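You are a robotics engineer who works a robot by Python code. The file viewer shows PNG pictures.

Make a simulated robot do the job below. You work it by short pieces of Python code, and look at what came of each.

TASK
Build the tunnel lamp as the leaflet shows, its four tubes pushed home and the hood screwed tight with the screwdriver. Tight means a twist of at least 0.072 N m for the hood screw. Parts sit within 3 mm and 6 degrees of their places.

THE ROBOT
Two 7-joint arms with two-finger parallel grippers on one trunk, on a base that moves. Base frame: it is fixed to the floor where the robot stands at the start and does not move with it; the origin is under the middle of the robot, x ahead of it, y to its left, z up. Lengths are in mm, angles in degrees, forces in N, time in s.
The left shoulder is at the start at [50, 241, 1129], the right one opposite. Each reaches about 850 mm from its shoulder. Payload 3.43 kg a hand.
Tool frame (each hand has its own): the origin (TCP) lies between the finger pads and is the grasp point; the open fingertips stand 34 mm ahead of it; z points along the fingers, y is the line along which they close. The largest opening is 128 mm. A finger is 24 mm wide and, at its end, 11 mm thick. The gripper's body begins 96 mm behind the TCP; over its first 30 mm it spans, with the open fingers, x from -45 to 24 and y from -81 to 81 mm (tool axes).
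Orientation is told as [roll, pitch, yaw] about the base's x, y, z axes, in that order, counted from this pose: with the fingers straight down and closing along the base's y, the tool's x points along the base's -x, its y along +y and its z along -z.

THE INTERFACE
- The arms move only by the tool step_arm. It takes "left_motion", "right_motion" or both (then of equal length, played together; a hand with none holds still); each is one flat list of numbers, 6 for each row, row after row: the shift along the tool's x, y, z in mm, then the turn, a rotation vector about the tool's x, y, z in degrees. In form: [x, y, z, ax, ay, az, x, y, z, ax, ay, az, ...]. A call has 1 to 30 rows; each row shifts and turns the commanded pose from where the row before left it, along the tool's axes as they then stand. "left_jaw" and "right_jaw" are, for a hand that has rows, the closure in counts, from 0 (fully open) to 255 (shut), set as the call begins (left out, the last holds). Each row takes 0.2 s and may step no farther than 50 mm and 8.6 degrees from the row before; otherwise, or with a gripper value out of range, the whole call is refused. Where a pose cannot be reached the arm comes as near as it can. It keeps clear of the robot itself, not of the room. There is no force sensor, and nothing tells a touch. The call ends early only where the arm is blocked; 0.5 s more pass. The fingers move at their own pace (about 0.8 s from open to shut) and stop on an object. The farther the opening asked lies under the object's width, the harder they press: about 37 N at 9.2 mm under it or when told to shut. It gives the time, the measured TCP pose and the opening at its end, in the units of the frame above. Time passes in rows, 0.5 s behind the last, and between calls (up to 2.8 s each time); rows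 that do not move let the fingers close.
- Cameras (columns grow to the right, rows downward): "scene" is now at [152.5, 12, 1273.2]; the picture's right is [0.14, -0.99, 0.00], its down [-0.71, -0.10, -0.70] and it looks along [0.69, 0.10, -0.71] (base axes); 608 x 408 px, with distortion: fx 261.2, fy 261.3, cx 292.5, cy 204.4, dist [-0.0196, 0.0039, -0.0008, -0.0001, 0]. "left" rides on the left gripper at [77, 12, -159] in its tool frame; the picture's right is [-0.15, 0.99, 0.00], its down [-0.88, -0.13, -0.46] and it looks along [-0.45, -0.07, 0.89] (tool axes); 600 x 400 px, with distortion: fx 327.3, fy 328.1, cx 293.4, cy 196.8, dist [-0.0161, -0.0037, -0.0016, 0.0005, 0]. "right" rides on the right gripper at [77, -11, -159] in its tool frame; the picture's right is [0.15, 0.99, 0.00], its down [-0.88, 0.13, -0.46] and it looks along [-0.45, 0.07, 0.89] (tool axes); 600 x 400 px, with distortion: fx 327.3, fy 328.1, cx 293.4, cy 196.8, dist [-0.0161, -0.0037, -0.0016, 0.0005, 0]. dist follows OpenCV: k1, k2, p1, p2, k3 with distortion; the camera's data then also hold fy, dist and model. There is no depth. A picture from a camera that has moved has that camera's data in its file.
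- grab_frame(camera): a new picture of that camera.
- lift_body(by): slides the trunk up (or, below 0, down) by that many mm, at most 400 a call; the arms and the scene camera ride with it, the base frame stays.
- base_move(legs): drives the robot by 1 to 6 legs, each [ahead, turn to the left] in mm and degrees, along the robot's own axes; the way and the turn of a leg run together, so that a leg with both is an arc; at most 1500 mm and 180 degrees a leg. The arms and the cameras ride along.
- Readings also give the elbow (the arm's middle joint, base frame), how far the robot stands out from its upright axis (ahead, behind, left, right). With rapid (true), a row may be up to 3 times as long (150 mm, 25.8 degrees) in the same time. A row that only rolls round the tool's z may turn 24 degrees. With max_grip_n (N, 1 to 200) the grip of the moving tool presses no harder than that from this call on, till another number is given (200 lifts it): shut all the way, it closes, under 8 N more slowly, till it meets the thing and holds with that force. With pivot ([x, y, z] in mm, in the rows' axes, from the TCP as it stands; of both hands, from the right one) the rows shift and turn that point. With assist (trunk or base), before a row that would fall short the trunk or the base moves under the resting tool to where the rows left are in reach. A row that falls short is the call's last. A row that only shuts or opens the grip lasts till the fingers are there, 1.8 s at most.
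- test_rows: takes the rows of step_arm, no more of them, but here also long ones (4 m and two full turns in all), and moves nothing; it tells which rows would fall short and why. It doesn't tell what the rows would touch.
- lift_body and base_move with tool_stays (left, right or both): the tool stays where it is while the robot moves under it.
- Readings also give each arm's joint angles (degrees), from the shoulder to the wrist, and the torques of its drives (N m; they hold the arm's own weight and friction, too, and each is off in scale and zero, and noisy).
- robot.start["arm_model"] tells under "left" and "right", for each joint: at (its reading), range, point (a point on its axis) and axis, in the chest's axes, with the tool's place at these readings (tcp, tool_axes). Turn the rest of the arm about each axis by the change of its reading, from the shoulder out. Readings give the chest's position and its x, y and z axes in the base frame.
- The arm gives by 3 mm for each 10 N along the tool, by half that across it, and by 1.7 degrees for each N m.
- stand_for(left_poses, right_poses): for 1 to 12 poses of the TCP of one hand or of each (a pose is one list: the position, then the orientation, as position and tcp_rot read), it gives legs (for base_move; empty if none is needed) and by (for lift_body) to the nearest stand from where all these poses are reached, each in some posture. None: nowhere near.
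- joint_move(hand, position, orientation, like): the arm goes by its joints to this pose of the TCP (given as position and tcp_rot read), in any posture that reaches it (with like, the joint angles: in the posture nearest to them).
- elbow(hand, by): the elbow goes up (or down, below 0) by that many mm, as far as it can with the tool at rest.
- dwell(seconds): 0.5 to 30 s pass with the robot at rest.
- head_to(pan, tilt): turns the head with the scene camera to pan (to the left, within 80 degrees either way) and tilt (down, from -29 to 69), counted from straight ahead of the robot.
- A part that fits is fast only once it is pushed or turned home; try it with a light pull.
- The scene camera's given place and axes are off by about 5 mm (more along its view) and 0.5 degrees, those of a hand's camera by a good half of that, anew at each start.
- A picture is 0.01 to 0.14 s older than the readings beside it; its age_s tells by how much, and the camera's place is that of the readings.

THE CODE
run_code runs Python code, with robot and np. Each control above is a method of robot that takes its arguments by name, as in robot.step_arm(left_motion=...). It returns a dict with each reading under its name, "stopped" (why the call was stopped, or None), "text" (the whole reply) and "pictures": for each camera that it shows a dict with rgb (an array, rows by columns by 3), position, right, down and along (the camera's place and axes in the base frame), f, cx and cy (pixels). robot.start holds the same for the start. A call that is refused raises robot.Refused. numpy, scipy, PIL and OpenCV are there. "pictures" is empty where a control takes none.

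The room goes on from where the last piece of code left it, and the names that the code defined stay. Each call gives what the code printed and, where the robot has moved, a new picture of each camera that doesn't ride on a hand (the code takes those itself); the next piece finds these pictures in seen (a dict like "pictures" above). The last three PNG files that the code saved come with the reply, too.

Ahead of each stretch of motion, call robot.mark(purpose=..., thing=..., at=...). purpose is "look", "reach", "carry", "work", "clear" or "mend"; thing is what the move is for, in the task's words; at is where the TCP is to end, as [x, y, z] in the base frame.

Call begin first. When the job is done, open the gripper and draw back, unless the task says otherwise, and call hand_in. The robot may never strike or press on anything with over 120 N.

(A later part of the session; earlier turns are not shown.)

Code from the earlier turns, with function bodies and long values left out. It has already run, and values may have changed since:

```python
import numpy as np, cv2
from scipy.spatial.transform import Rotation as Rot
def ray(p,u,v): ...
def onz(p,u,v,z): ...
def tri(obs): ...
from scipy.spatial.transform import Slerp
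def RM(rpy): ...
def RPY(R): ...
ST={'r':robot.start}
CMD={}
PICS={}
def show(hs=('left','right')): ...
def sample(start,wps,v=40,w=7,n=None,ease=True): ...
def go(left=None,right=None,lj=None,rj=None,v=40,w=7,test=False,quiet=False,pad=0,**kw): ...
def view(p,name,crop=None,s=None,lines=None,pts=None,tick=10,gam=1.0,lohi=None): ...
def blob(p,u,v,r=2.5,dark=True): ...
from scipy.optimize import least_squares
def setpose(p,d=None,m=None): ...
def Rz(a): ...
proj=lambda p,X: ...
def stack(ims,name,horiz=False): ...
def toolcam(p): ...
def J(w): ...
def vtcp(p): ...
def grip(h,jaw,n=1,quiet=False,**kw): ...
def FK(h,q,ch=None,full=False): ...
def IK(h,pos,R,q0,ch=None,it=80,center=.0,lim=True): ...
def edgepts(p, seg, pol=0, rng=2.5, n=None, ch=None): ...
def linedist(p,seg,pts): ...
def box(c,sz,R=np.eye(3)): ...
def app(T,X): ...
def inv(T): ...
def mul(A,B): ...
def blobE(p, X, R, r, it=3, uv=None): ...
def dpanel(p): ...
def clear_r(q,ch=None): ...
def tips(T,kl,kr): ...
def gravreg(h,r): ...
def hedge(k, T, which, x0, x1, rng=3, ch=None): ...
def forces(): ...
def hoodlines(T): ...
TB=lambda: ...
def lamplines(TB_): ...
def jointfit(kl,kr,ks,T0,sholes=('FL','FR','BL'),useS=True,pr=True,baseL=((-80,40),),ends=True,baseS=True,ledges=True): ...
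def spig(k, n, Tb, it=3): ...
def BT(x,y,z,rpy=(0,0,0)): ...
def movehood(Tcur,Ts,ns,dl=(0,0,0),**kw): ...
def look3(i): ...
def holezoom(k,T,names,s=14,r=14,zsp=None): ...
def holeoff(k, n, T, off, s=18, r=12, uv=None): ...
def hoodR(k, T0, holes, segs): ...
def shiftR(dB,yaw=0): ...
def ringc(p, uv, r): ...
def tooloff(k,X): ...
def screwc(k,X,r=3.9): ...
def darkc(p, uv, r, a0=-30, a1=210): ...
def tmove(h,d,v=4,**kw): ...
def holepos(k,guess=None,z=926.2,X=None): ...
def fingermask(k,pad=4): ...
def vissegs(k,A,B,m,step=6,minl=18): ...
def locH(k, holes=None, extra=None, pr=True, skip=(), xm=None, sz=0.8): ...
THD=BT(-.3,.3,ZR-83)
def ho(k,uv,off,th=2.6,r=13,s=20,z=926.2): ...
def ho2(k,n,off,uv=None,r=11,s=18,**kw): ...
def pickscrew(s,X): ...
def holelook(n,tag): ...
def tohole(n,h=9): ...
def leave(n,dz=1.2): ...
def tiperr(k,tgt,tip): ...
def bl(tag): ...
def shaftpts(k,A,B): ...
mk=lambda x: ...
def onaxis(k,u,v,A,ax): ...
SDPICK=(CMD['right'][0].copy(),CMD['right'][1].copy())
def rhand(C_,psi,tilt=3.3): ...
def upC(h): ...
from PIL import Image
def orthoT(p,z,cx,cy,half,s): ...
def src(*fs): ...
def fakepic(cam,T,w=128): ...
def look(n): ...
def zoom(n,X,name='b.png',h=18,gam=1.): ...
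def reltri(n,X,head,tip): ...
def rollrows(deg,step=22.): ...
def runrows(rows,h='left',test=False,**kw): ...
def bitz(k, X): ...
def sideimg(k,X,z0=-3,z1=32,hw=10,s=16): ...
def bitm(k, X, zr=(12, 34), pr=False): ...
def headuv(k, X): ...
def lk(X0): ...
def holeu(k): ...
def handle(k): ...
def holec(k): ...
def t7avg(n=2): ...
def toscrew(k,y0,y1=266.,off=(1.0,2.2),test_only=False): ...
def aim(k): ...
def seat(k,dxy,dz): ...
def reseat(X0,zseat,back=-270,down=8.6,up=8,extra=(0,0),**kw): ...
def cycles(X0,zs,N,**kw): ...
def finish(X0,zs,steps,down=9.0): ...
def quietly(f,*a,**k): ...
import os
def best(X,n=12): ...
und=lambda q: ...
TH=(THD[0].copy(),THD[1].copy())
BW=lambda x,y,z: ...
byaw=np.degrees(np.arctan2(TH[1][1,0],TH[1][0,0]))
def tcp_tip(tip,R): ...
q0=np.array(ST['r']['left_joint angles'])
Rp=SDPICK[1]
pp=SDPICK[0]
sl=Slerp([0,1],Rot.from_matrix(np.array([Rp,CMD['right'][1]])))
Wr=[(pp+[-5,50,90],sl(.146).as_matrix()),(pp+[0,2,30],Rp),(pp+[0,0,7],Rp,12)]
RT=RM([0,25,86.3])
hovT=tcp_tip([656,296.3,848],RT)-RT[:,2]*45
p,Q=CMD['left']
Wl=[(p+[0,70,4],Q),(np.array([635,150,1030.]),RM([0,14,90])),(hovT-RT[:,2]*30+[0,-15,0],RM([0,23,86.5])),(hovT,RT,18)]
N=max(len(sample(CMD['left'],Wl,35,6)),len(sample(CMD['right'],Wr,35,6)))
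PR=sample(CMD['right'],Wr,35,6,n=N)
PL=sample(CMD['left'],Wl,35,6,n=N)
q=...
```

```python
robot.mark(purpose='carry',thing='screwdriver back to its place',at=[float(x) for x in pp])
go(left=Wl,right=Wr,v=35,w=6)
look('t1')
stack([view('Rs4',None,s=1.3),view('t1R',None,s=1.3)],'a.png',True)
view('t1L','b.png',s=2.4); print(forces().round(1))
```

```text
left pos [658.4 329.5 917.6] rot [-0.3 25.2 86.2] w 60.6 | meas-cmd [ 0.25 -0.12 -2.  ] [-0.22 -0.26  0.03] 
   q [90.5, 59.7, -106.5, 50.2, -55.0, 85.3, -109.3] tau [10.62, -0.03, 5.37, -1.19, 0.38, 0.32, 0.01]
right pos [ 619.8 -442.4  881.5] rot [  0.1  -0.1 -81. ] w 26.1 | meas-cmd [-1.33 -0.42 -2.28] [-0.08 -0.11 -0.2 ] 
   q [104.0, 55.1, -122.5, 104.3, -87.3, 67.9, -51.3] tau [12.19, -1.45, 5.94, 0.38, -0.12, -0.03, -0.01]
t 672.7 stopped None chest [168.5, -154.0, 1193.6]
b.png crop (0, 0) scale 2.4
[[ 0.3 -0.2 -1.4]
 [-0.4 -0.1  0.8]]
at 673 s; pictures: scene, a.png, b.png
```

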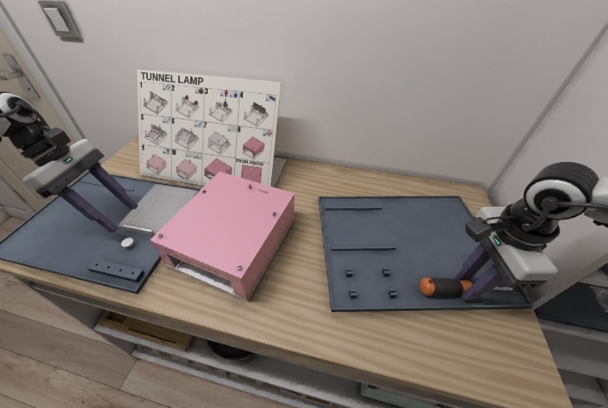

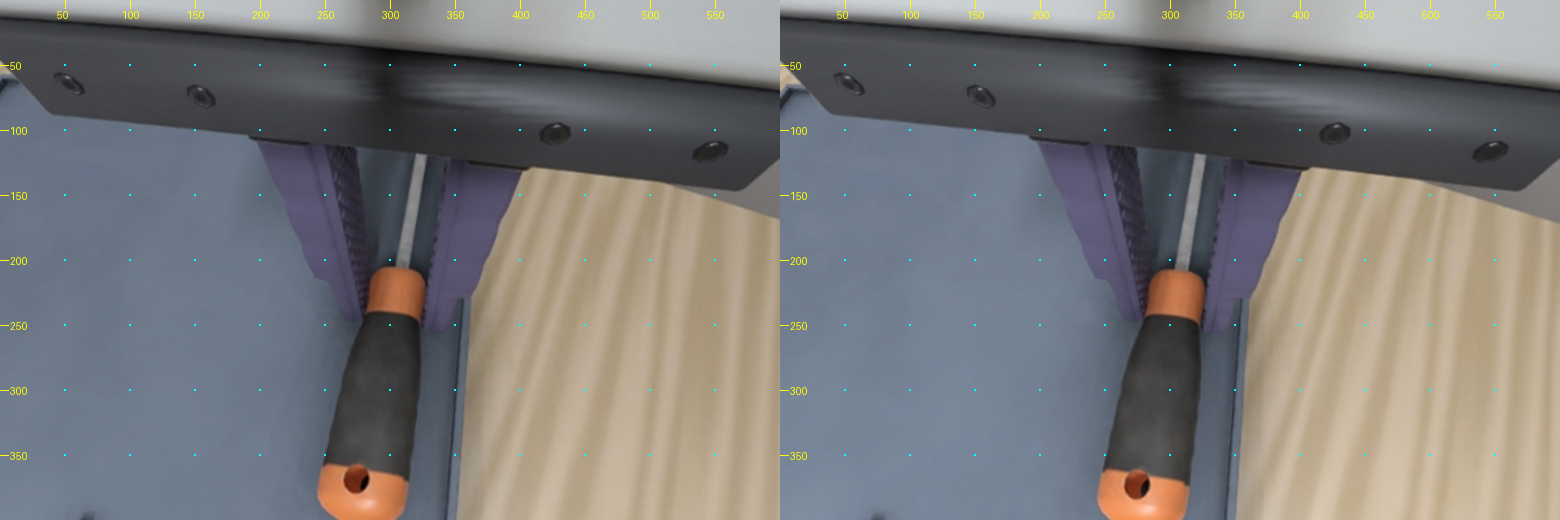

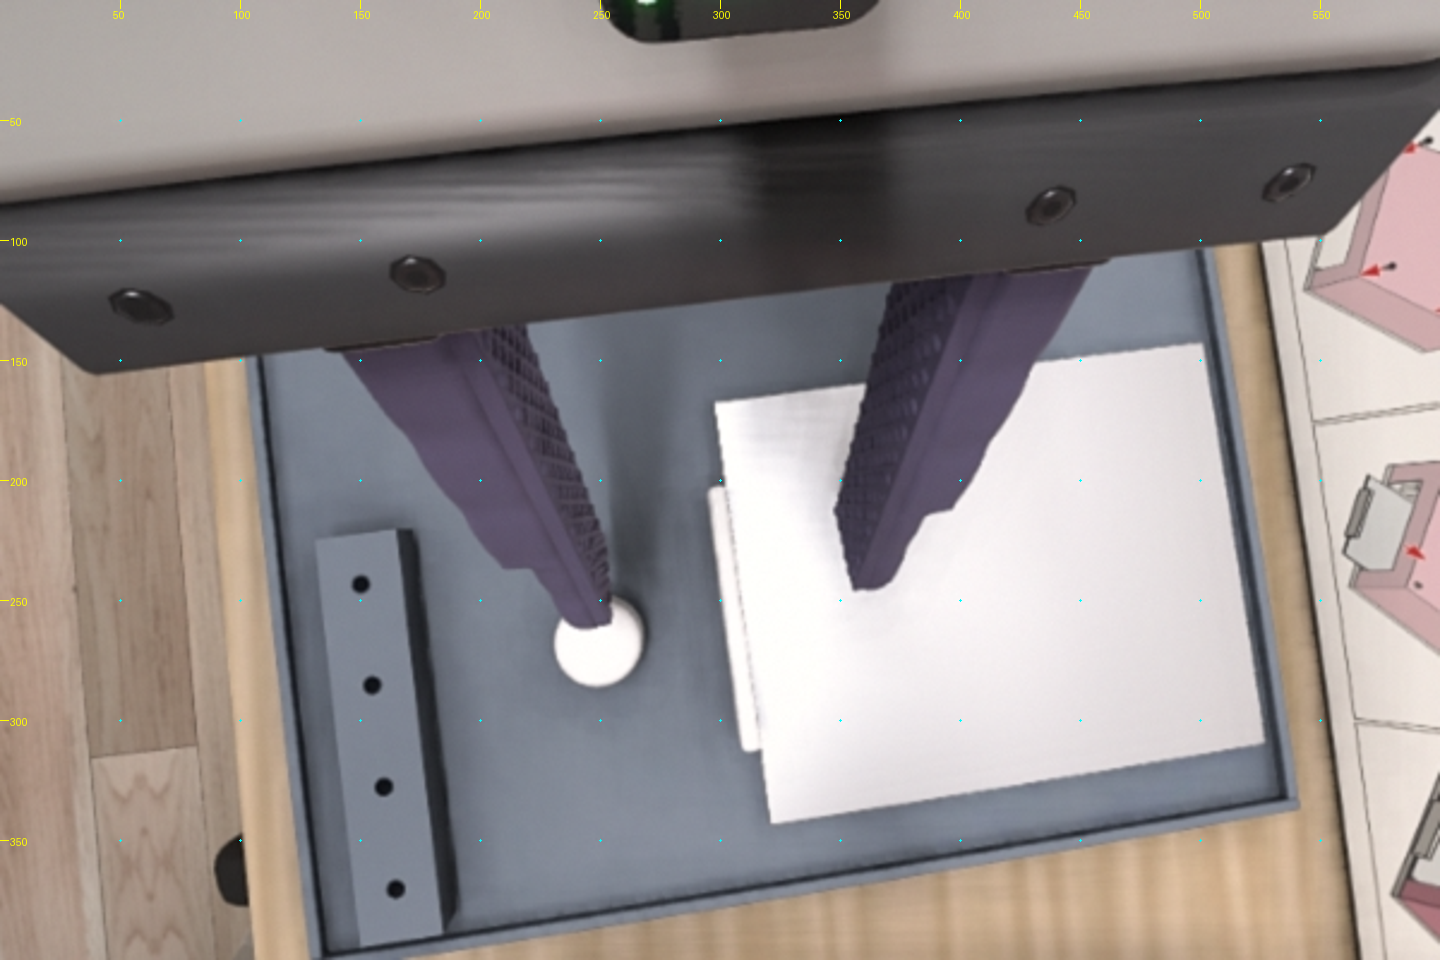

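```python
L=PICS['t1L']; setpose(L); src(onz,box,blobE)
c0=np.array([onz(L,u,v,841.) for u,v in ((298,167.5),(501,143),(526.5,309),(321,342.5))]); print(c0.round(1))
print([round(np.linalg.norm(c0[i]-c0[(i+1)%4]),1) for i in range(4)])
hd=np.array([onz(L,u,v,858.) for u,v in ((295,203.5),(301,203),(316,311.5),(309.5,312.5))]); print(hd.round(1))
print('knob',onz(L,249.3,267,853.3).round(1), 'rack holes',[onz(L,u,v,851.4).round(1) for u,v in ((150.2,243),(155,285.3),(159.8,327.6),(164.8,370.2))])
print(vtcp(L)[0],RPY(vtcp(L)[1]))
view(L,'a.png',crop=(280,190,340,350),s=6,lohi=(150,255))
```

```text
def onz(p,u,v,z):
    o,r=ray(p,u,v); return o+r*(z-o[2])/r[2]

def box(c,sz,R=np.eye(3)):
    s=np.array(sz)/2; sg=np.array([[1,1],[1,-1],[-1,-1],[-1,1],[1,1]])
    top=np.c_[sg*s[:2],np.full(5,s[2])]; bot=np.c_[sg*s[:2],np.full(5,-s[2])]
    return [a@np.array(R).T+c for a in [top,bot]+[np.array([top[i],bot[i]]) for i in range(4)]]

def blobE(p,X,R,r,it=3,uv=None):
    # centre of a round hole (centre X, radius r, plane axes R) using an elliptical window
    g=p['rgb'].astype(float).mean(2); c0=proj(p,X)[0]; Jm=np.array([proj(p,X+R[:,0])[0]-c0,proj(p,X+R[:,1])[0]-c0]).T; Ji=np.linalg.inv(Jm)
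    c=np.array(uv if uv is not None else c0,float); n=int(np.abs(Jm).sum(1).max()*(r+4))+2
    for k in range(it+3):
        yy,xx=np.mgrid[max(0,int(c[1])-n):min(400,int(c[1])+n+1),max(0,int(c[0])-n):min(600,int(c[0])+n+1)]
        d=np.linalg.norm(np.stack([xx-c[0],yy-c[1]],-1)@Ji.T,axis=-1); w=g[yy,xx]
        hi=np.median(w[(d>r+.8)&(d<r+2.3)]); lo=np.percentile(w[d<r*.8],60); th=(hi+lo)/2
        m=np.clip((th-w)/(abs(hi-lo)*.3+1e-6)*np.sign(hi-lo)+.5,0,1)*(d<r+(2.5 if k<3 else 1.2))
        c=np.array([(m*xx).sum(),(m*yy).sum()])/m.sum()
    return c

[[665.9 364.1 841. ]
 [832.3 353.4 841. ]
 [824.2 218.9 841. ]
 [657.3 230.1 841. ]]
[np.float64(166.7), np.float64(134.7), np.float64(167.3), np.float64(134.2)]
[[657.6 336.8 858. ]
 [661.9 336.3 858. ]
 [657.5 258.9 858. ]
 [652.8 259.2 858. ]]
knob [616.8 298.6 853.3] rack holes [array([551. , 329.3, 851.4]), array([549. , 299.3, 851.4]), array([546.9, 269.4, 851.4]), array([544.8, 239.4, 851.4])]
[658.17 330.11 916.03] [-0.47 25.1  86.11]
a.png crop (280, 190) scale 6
at 673 s; pictures: a.png
```

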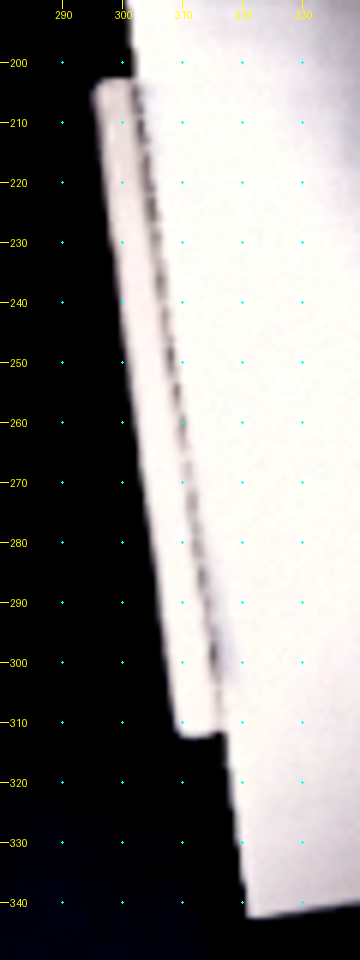

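```python
P=PICS
# left (+y) end and right (-y) end of the handle's top
for nm,obs in {'Lend':[(P['t1L'],298.3,203),(P['Ldns2'],446,154.3),(P['Lf2'],44.5,193.5)],'Rend':[(P['t1L'],312.8,312),(P['Ldns2'],488.3,261.3),(P['Lf2'],171,177.3),(P['Le2'],485,160.5)],
  'FLcorner':[(P['t1L'],298,167.5),(P['Ldns2'],430.8,135.3),(P['Lf2'],15.3,214.2)],'FRcorner':[(P['t1L'],321,342.5),(P['Lf2'],215.5,187.7)],
  'knob':[(P['t1L'],249.3,267),(P['Ldns2'],404.3,216),(P['Le2'],469,185.3),(P['Lgrs1'],418.3,259.5)]}.items():
    print(nm,*tri(obs))
stack([view('Le2',None,crop=(380,140,540,220),s=9)],'a.png')
```

```text
Lend [662.26 315.34 884.98] [array([11.8, 30.9]), array([35.6, -1.8]), array([ 65.6, -36. ])]
Rend [651.05 278.15 849.73] [array([-11.6, -27.9]), array([-23.2, -26.7]), array([-89.5,   7.7]), array([-20.5,   9.3])]
FLcorner [667.15 326.17 897.31] [array([18.2, 48. ]), array([ 60.2, -11.6]), array([103.1, -66.6])]
FRcorner [671.72 315.02 897.27] [array([   6.3, -110.1]), array([-119.9,  -28.9])]
knob [616.62 297.59 851.64] [array([0.2, 1.1]), array([0.6, 0.2]), array([-1. , -0.2]), array([-1.6, -0.4])]
at 673 s; pictures: a.png
```

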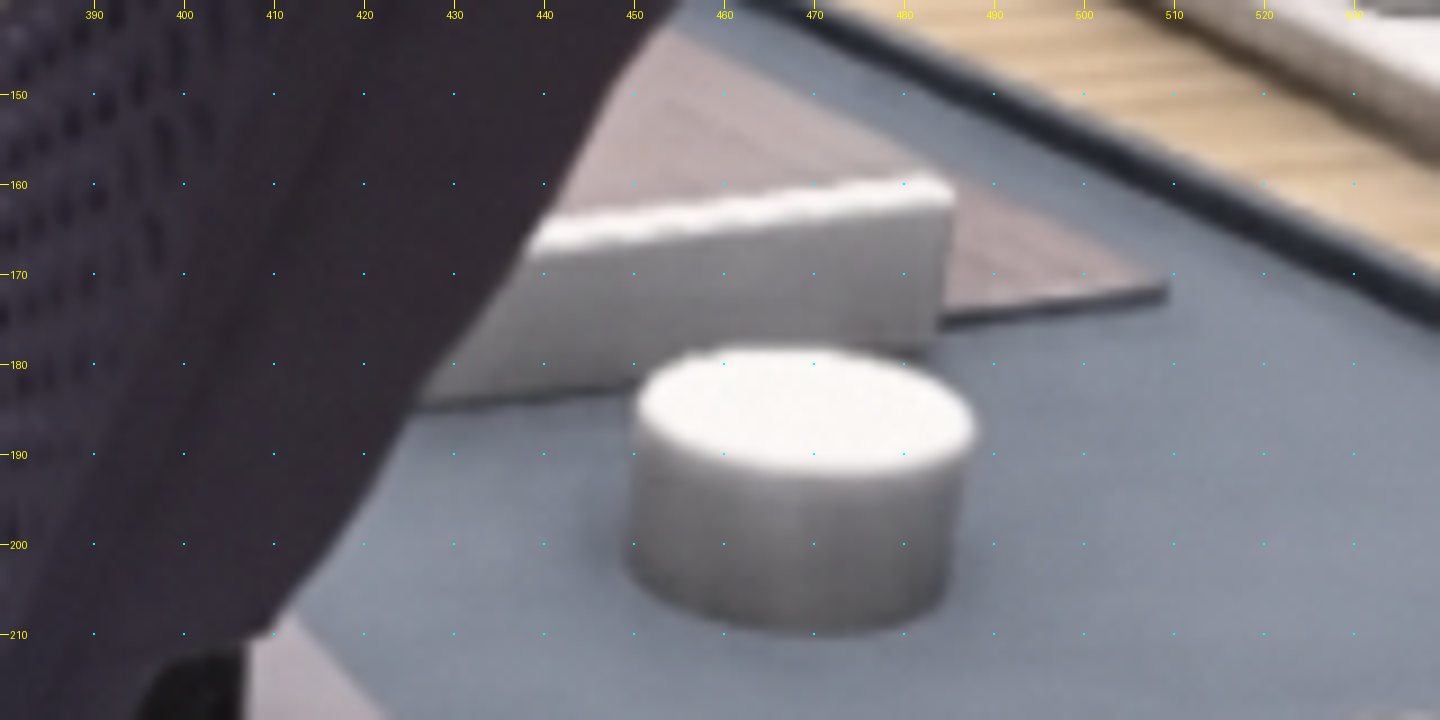

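```python
for nm,obs in {'Lend':[(P['t1L'],298.3,203),(P['Ldns2'],446,154.3),(P['Lf2'],171,177.3)],'Rend':[(P['t1L'],312.8,312),(P['Ldns2'],488.3,261.3),(P['Lf2'],44.5,193.5),(P['Le2'],484,160.3)],
  'FLcorner':[(P['t1L'],298,167.5),(P['Ldns2'],430.8,135.3),(P['Lf2'],215.5,187.7)],'FRcorner':[(P['t1L'],321,342.5),(P['Lf2'],15.3,214.2),(P['Le2'],509.2,170.8)]}.items():
    print(nm,*tri(obs))
p=P['Le2']; o,r=ray(p,485.3,161.5); X1=o+r*(650.8-o[0])/r[0]; o,r=ray(p,483.5,177.7); X2=o+r*(650.8-o[0])/r[0]; print(X1,X2)
o,r=ray(p,509.2,170.8); X1=o+r*(656.5-o[0])/r[0]; o,r=ray(p,509.2,173.3); X2=o+r*(656.5-o[0])/r[0]; print(X1,X2)
o,r=ray(p,471,192); X1=o+r*(603.6-o[0])/r[0]; o,r=ray(p,470,210); X2=o+r*(603.6-o[0])/r[0]; print(X1,X2)
```

```text
Lend [660.66 337.04 853.7 ] [array([ 0.5, -0.4]), array([-0.7,  0. ]), array([-0.7,  0. ])]
Rend [655.17 257.81 854.06] [array([-0.2,  0.1]), array([0.3, 0.2]), array([-0.6, -0.3]), array([-0.6,  0.3])]
FLcorner [665.9  363.61 840.56] [array([0. , 0.7]), array([1. , 0.5]), array([ 1.6, -1.1])]
FRcorner [656.98 229.18 839.51] [array([-0.4,  0.6]), array([-0.6,  0. ]), array([-0.8,  0.2])]
[650.8  259.19 854.8 ] [650.8  258.69 839.55]
[656.5  228.75 839.84] [656.5  228.29 837.32]
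[603.6  303.83 852.23] [603.6  302.71 837.29]
at 673 s; pictures: none, as the robot has not moved
```

```python
TL=vtcp(PICS['t1L']); tipnow=app(TL,np.array([0,0,34.])); d=np.array([658.0,292.8,848.0])-tipnow; print(tipnow,d)
p,Q=CMD['left']; pr,Qr=CMD['right']
robot.mark(purpose='reach',thing='slide-in tray',at=[float(x) for x in p+d])
go(left=[(p+d*.3,Q)],right=[(pr+[0,0,-5.8],Qr)],v=4,lj=J(18)); print(forces().round(1))
go(left=[(p+d,Q)],right=[(CMD['right'][0],Qr)],v=7,rj=J(48)); print(forces().round(1))
look('t2')
stack([view('t2L',None,s=1.5),view('t2R',None,s=1.2)],'a.png',True)
view('t2L','b.png',crop=(250,170,360,330),s=6,gam=.8)
```

```text
[657.47 315.7  885.24] [  0.53 -22.9  -37.24]
left pos [657.9 321.7 907.4] rot [-0.1 24.8 86.1] w 17.6 | meas-cmd [-0.41 -1.05 -1.03] [ 0.19 -0.1  -0.16] 
   q [89.6, 59.9, -106.6, 52.4, -55.5, 83.4, -108.0] tau [10.66, 0.14, 5.11, -1.06, 0.3, 0.2, 0.04]
right pos [ 619.9 -443.2  875.7] rot [  0.1  -0.1 -81. ] w 26.1 | meas-cmd [-1.23 -1.22 -2.28] [-0.08 -0.11 -0.2 ] 
   q [103.2, 54.7, -122.6, 103.8, -87.7, 67.2, -51.3] tau [13.07, -1.22, 6.17, 0.83, -0.05, 0.04, -0.08]
t 674.7 stopped None chest [168.5, -154.0, 1193.6]
[[ 0.  -0.2 -0.6]
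 [ 0.2 -0.  -1.1]]
left pos [659.7 304.7 880.1] rot [-0.1 24.8 86.1] w 17.7 | meas-cmd [ 1.02 -2.02 -2.26] [ 0.19 -0.1  -0.16] 
   q [86.5, 59.1, -106.4, 54.3, -55.2, 79.2, -107.0] tau [10.4, 0.7, 5.48, -1.37, 0.33, 0.27, 0.03]
right pos [ 620.4 -443.   876. ] rot [  0.2  -0.1 -81. ] w 47.7 | meas-cmd [-0.73 -1.02 -1.98] [-0.07 -0.21 -0.2 ] 
   q [103.2, 54.8, -122.6, 103.9, -87.8, 67.1, -51.3] tau [11.59, -0.76, 4.97, 1.16, 0.39, 0.7, -0.06]
t 676.3 stopped None chest [168.7, -153.9, 1193.6]
[[ 0.2 -0.3 -1.2]
 [ 3.4  0.7 -0.4]]
b.png crop (250, 170) scale 6
at 676 s; pictures: scene, a.png, b.png
```

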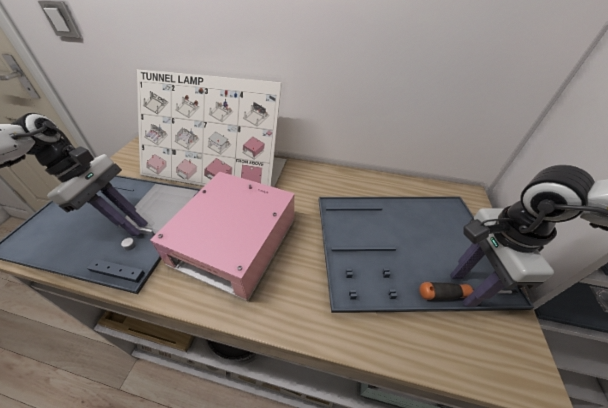

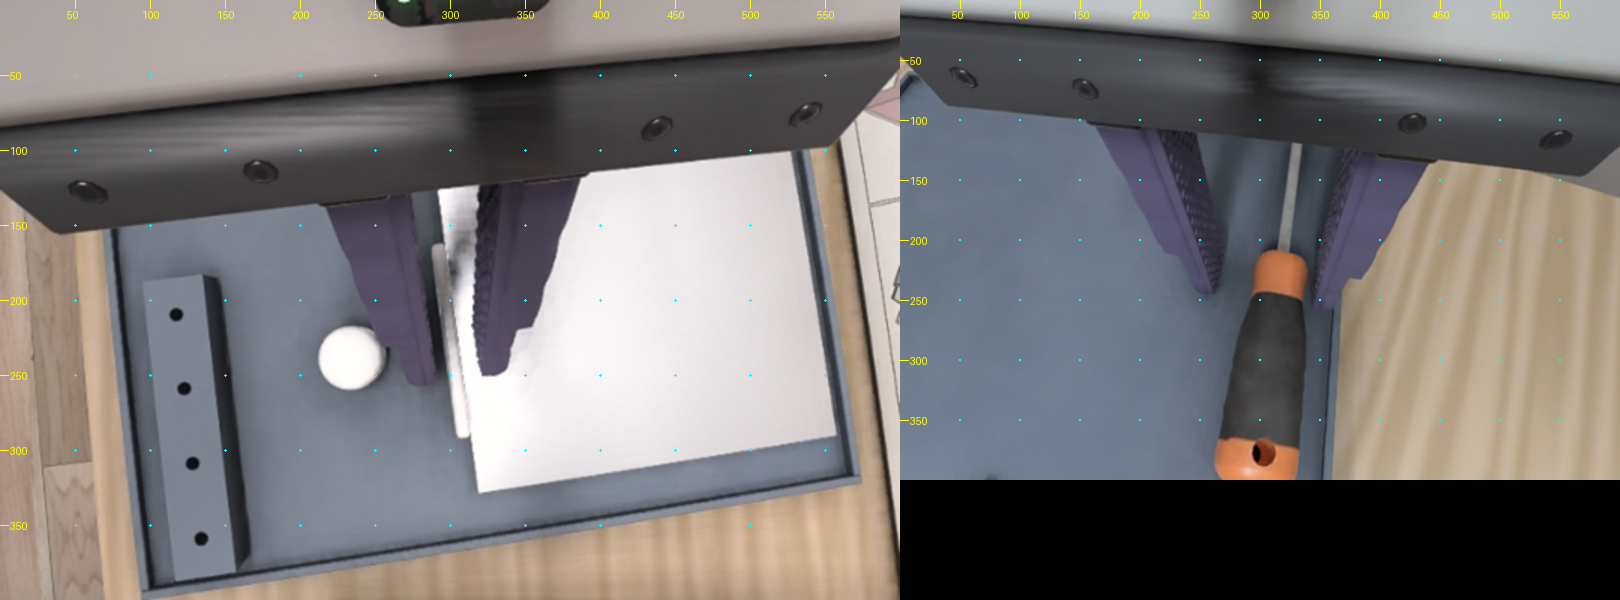

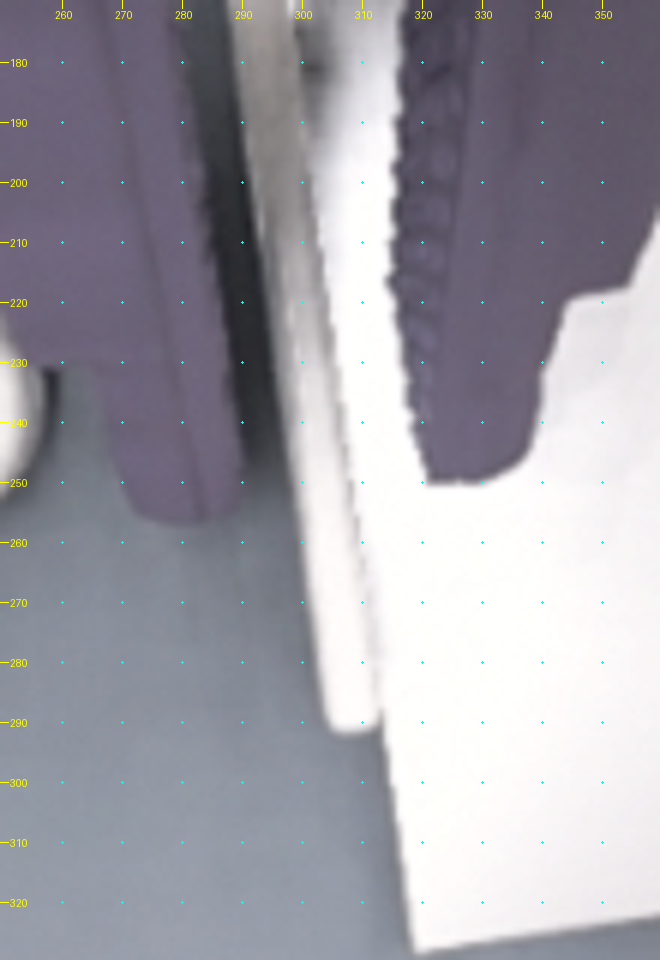

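```python
look('t2b'); show()
stack([view(k,None,crop=(230,110,400,400),s=3.2,gam=.8) for k in ('Rs4','t2R','t2bR')],'a.png',True)
stack([view(k,None,crop=(310,260,545,320),s=6.5,gam=.8) for k in ('t1S','t2S','t2bS')],'b.png')
for k,(u,v) in (('Rs4',(281,362)),('t2bR',(298.5,368))): 
    print(k,onz(PICS[k],u,v,856.).round(1),vtcp(k)[0].round(1))
```

```text
left pos [659.7 304.7 880.1] rot [-0.1 24.8 86.1] w 17.7 | meas-cmd [ 1.02 -2.02 -2.26] [ 0.19 -0.1  -0.16] 
   q [86.5, 59.1, -106.4, 54.3, -55.2, 79.2, -107.0] tau [10.4, 0.7, 5.48, -1.37, 0.33, 0.27, 0.03]
right pos [ 620.4 -443.   876. ] rot [  0.2  -0.1 -81. ] w 47.7 | meas-cmd [-0.73 -1.02 -1.98] [-0.07 -0.21 -0.2 ] 
   q [103.2, 54.8, -122.6, 103.9, -87.8, 67.1, -51.3] tau [11.59, -0.76, 4.97, 1.16, 0.39, 0.7, -0.06]
t 676.3 stopped None chest [168.7, -153.9, 1193.6]
Rs4 [ 608.5 -371.9  856. ] [ 619.9 -444.7  877.2]
t2bR [ 601.5 -371.1  856. ] [ 621.3 -443.9  877.3]
at 676 s; pictures: a.png, b.png
```

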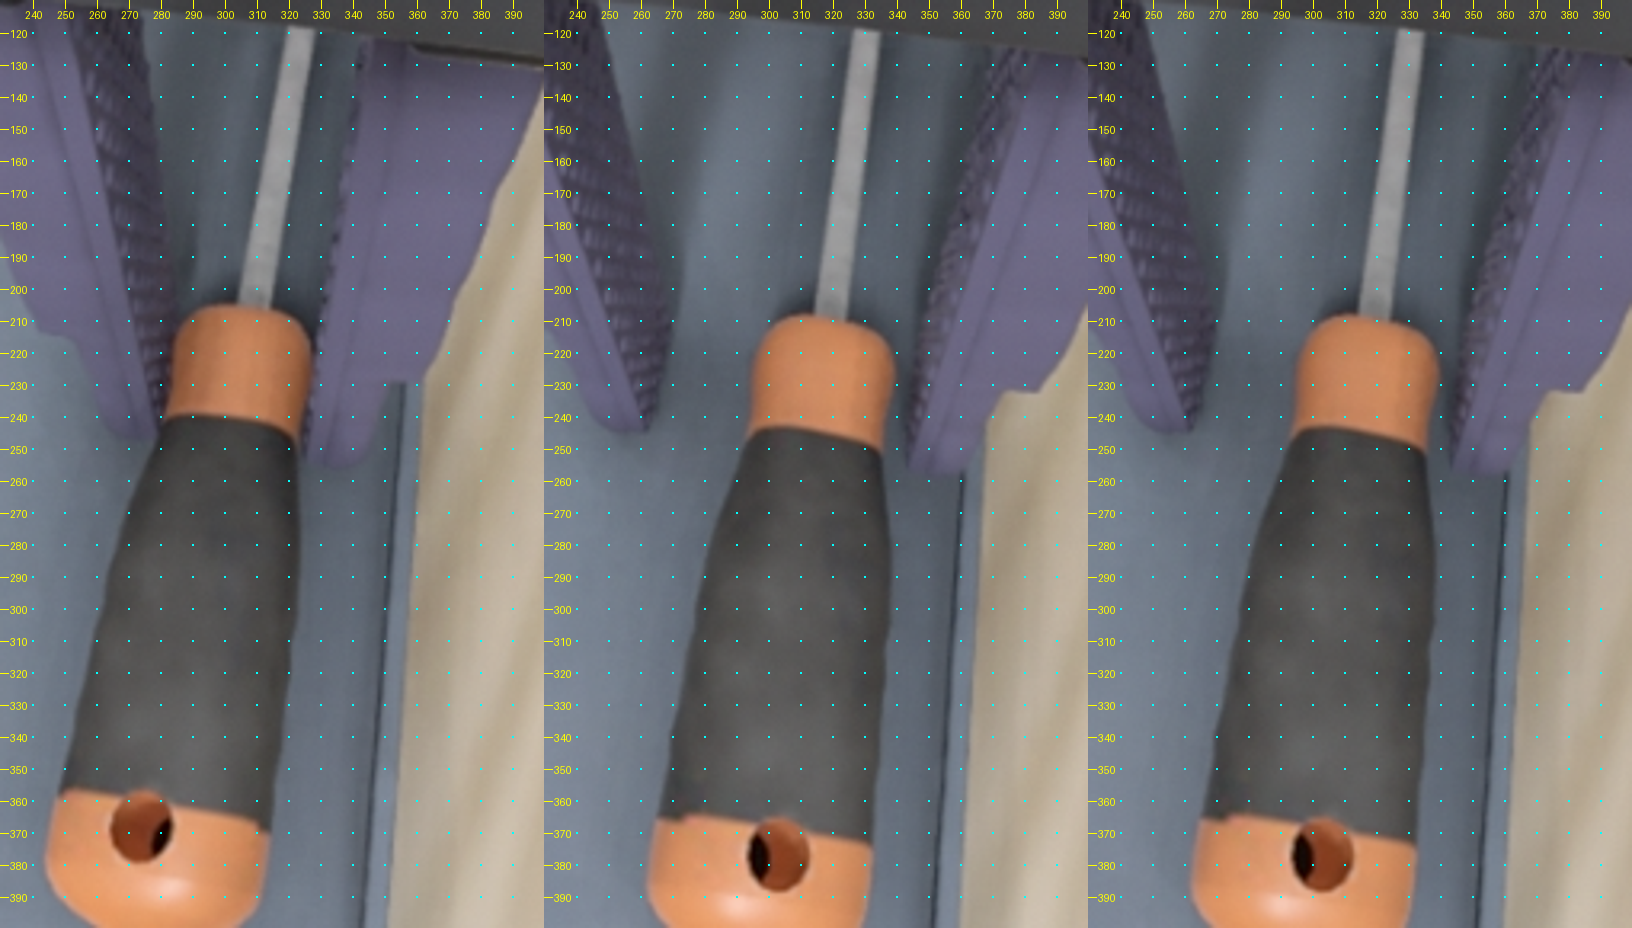

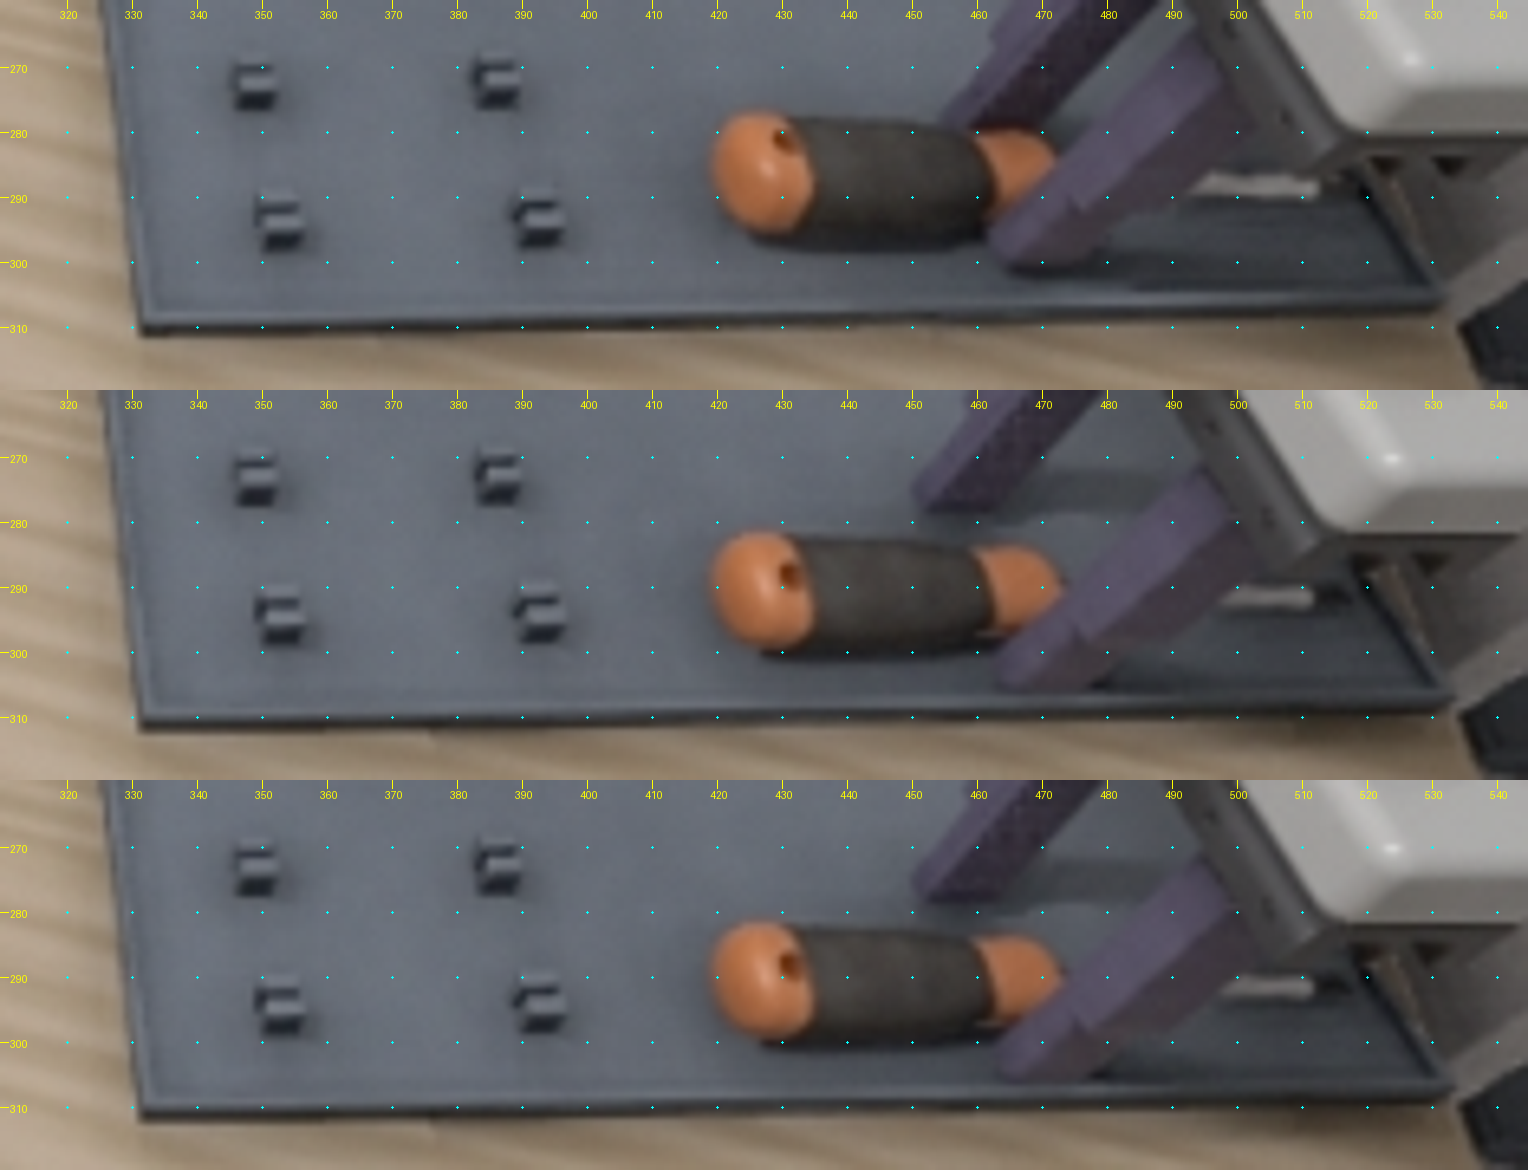

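```python
def trayfit(k,T0,pr=True,segs=None,prior=(3,3,3,1.5,1.5,1.5),handle=True):
    # tray frame: origin at the middle of the plate's front edge, top face; x to the rear
    p=PICS[k]; m=fingermask2(k) if p['cam']!='scene' else np.zeros((408,608))
    E={'R':([0,-67.3,0],[167,-67.3,0]),'B':([167,-67.3,0],[167,67.3,0]),'L':([167,67.3,0],[0,67.3,0]),'FR':([0,-44,0],[0,-67.3,0]),'FL':([0,67.3,0],[0,44,0])}
    if segs: E={a:E[a] for a in segs}
    def TT(x): return (T0[0]+x[:3],Rot.from_rotvec(x[3:],degrees=True).as_matrix()@T0[1])
    x=np.zeros(6)
    for it,rng in enumerate((5,2.5,1.8)):
        D=[]
        for a,(A,B) in E.items():
            A,B=np.array(A,float),np.array(B,float); u=(B-A)/np.linalg.norm(B-A); seg=app(TT(x),np.array([A+3*u,B-3*u])); pts=edgepts(p,seg,0,rng)
            pts=np.array([q for q in pts if 4<q[0]<595 and 4<q[1]<395 and not m[int(q[1]),int(q[0])]])
            if len(pts)>2: D.append((a,np.array([A,B]),pts))
        f=lambda x: np.concatenate([linedist(p,app(TT(x),s),pts)/.25/np.sqrt(max(1,len(pts)/12)) for a,s,pts in D]+[x/np.array(prior)])
        x=least_squares(f,x,loss='soft_l1').x
    if pr: print('trayfit',x.round(2),[(a,len(pts),round(float(np.median(linedist(p,app(TT(x),s),pts))),2),round(float(np.std(linedist(p,app(TT(x),s),pts))),2)) for a,s,pts in D])
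    return TT(x)
def fingermask2(k,pad=4):
    p=PICS[k]; w=p['st'][p['cam']+'_grip_width']/2; pt=toolcam(k); m=np.zeros((400,600),np.uint8); G=[[[x,y,z] for x in (-45,24) for y in (-81,81) for z in (-96,-130)]]
    for s in (-1,1): G+=[[[x,s*y,z] for x in (-12,12) for y in (w-1,w+22) for z in (-96,-6)],[[x,s*y,z] for x in (-12,12) for y in (w-1,w+14) for z in (-8,34)]]
    for pts in G: cv2.fillConvexPoly(m,cv2.convexHull(np.clip(proj(pt,pts),-2000,2000).astype(np.int32)),1)
    return cv2.dilate(m,np.ones((2*pad+1,2*pad+1),np.uint8))
T0=(np.array([661.4,297,840.]),Rz(-3.7))
for k in ('t1L','t2L'):
    T=trayfit(k,T0,prior=(3,3,3,.3,.3,1.5)); TL=vtcp(k)
    print(k,T[0].round(1),'tip corners in tray',app(inv(T),app(TL,np.array([[-12,0,34.],[0,0,34],[12,0,34]]))).round(1).tolist(),'closing axis',(T[1].T@TL[1][:,1]).round(3))
    PICS[k]['tray']=T
p=PICS['t2L']; print('rack',[onz(p,*blob(p,u,v,4)[:2],851.4).round(1) if False else onz(p,u,v,851.4).round(1) for u,v in ((117.3,209.3),(122.7,258.8),(128.3,308.7),(134,358.8))])
```

```text
trayfit [-0.2   0.22  1.59 -0.51  0.    0.09] [('R', 67, 0.11, 0.17), ('B', 53, -0.06, 0.07), ('L', 31, 0.13, 0.18), ('FR', 7, -0.05, 0.1), ('FL', 7, -0.04, 0.05)]
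t1L [661.2 297.2 841.6] tip corners in tray [[-4.8, 28.7, 38.8], [-4.9, 17.8, 43.8], [-4.9, 6.9, 48.8]] closing axis [-1.    0.   -0.01]
trayfit [ 0.21 -0.43  0.21  0.   -0.34  0.08] [('R', 77, 0.01, 0.1), ('B', 58, -0.01, 0.07), ('FR', 8, 0.01, 0.11), ('FL', 5, 0.06, 0.09)]
t2L [661.6 296.6 840.2] tip corners in tray [[-2.5, 5.6, 3.7], [-2.6, -5.3, 8.7], [-2.6, -16.2, 13.7]] closing axis [-1.  0.  0.]
rack [array([551.1, 329.3, 851.4]), array([549.1, 299.2, 851.4]), array([547.1, 269.3, 851.4]), array([545.1, 239.5, 851.4])]
at 676 s; pictures: none, as the robot has not moved
```

```python
p,Q=CMD['left']; pr,Qr=CMD['right']
Wr=[(pr+[1.8,0,9],Qr,5),(pr+[2,0,40],Qr,16),(pr+[-10,25,105],Qr,25)]
r=go(left=[(p+[0,0,-2.9],Q)],right=Wr,v=25,test=True)
robot.mark(purpose='clear',thing='screwdriver',at=[float(x) for x in Wr[-1][0]])
go(left=[(p+[0,0,-2.9],Q)],right=Wr,v=25); print(forces().round(1), clear_r(ST['r']['right_joint angles']))
look('t3'); T=trayfit('t3L',PICS['t2L']['tray'],prior=(3,3,3,.3,.3,1.5)); TL=vtcp('t3L')
print('tip corners in tray',app(inv(T),app(TL,np.array([[-12,0,34.],[0,0,34],[12,0,34]]))).round(1).tolist())
stack([view(k,None,crop=(310,260,545,320),s=6.5,gam=.8) for k in ('t2bS','t3S')],'b.png')
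```

```text
9 every row is in reach
left pos [658.5 305.3 877.7] rot [-0.1 24.8 86.1] w 17.7 | meas-cmd [-0.18 -1.42 -1.76] [ 0.19 -0.1  -0.16] 
   q [86.5, 59.5, -106.3, 55.0, -55.3, 79.0, -106.7] tau [10.86, 1.01, 5.33, -0.66, 0.3, 0.2, 0.08]
right pos [ 608.8 -416.9  982.9] rot [  0.1  -0.1 -81. ] w 48.1 | meas-cmd [-2.33  0.08 -0.08] [-0.08 -0.11 -0.2 ] 
   q [115.7, 55.0, -117.4, 109.1, -78.3, 79.9, -48.1] tau [11.91, -2.87, 5.85, -0.62, 0.0, 0.0, -0.07]
t 678.5 stopped None chest [168.8, -154.0, 1192.3]
[[ 0.  -0.2 -0.8]
 [ 0.1 -0.3  0.7]] (110, 147, 148)
trayfit [ 0.73 -0.56 -0.54  0.11 -0.09  0.08] [('R', 78, 0.01, 0.09), ('B', 59, -0.0, 0.06), ('FR', 9, -0.03, 0.11), ('FL', 5, -0.02, 0.1)]
tip corners in tray [[-3.8, 5.3, 1.5], [-3.8, -5.6, 6.6], [-3.9, -16.5, 11.6]]
at 679 s; pictures: scene, b.png
```

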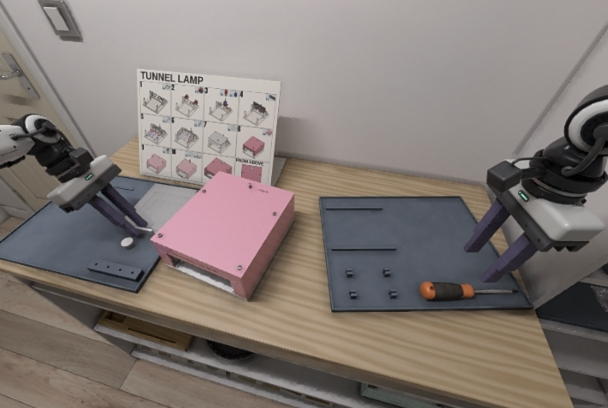

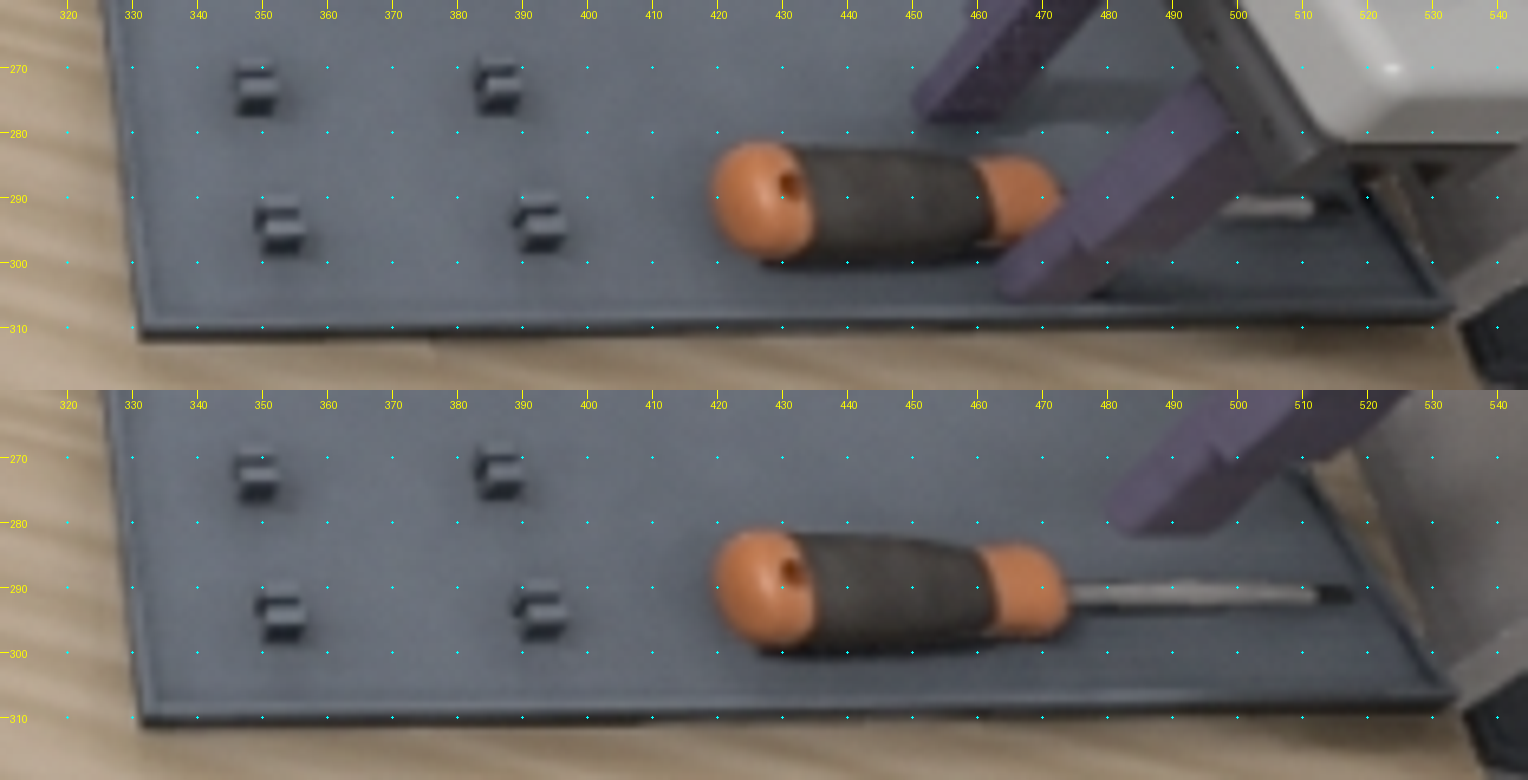

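```python
robot.mark(purpose='reach',thing='slide-in tray',at=[float(x) for x in CMD['left'][0]])
grip('left',255,max_grip_n=200)
look('t4'); T=trayfit('t4L',T,prior=(3,3,3,1,1,1.5)); TL=vtcp('t4L'); G0=mul(inv(TL),T); print('tray in tool',G0[0].round(1))
p,Q=CMD['left']
robot.mark(purpose='carry',thing='slide-in tray',at=[float(x) for x in BW(-123,0,880)])
go(left=[(p+[-1,0,10],Q,6),(p+[-8,0,34],Q,12)]); print(forces().round(1))
look('t5'); TL=vtcp('t5L'); T=trayfit('t5L',mul(TL,G0),prior=(1,1,1,4,4,1.5)); print(T[0].round(1),Rot.from_matrix(T[1]).as_euler('xyz',degrees=True).round(2)); G1=mul(inv(TL),T); print(G1[0].round(1))
trl=lambda T: [app(T,l) for l in box([83.5,0,-1],[167,134.6,2])+box([-2.5,0,6.2],[5,80,16])]
view('t5L','a.png',s=2.4,lines=trl(T)); view('t5S','b.png',crop=(60,140,230,260),s=8,lines=trl(T))
```

```text
left width 5.1 None t 679.3
trayfit [-0.97 -0.26  2.72  0.07 -0.17  0.01] [('R', 78, 0.01, 0.09), ('B', 59, -0.0, 0.08), ('FR', 9, 0.01, 0.1)]
tray in tool [-7.2 -3.2 38.6]
left pos [649.  306.  913.3] rot [ 0.  25.1 86.2] w 5.1 | meas-cmd [-1.68 -0.72 -0.16] [-0.1   0.01 -0.1 ] 
   q [90.8, 62.8, -105.4, 59.6, -57.1, 82.5, -103.5] tau [10.22, 0.42, 6.21, -1.03, 0.44, 0.21, -0.03]
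t 680.9 stopped None chest [168.8, -154.0, 1192.3]
[[ 0.1 -0.4 -1.9]
 [ 0.2  0.2  0.3]]
trayfit [-0.21  0.68 -0.02 -2.16 -0.45  0.06] [('R', 79, 0.02, 0.12), ('B', 59, 0.09, 1.16), ('FR', 9, 0.02, 0.11)]
[653.1 297.8 875.6] [-2.23 -0.95 -3.48]
[-7.8 -2.9 38.3]
a.png crop (0, 0) scale 2.4
b.png crop (60, 140) scale 8
at 681 s; pictures: scene, a.png, b.png
```

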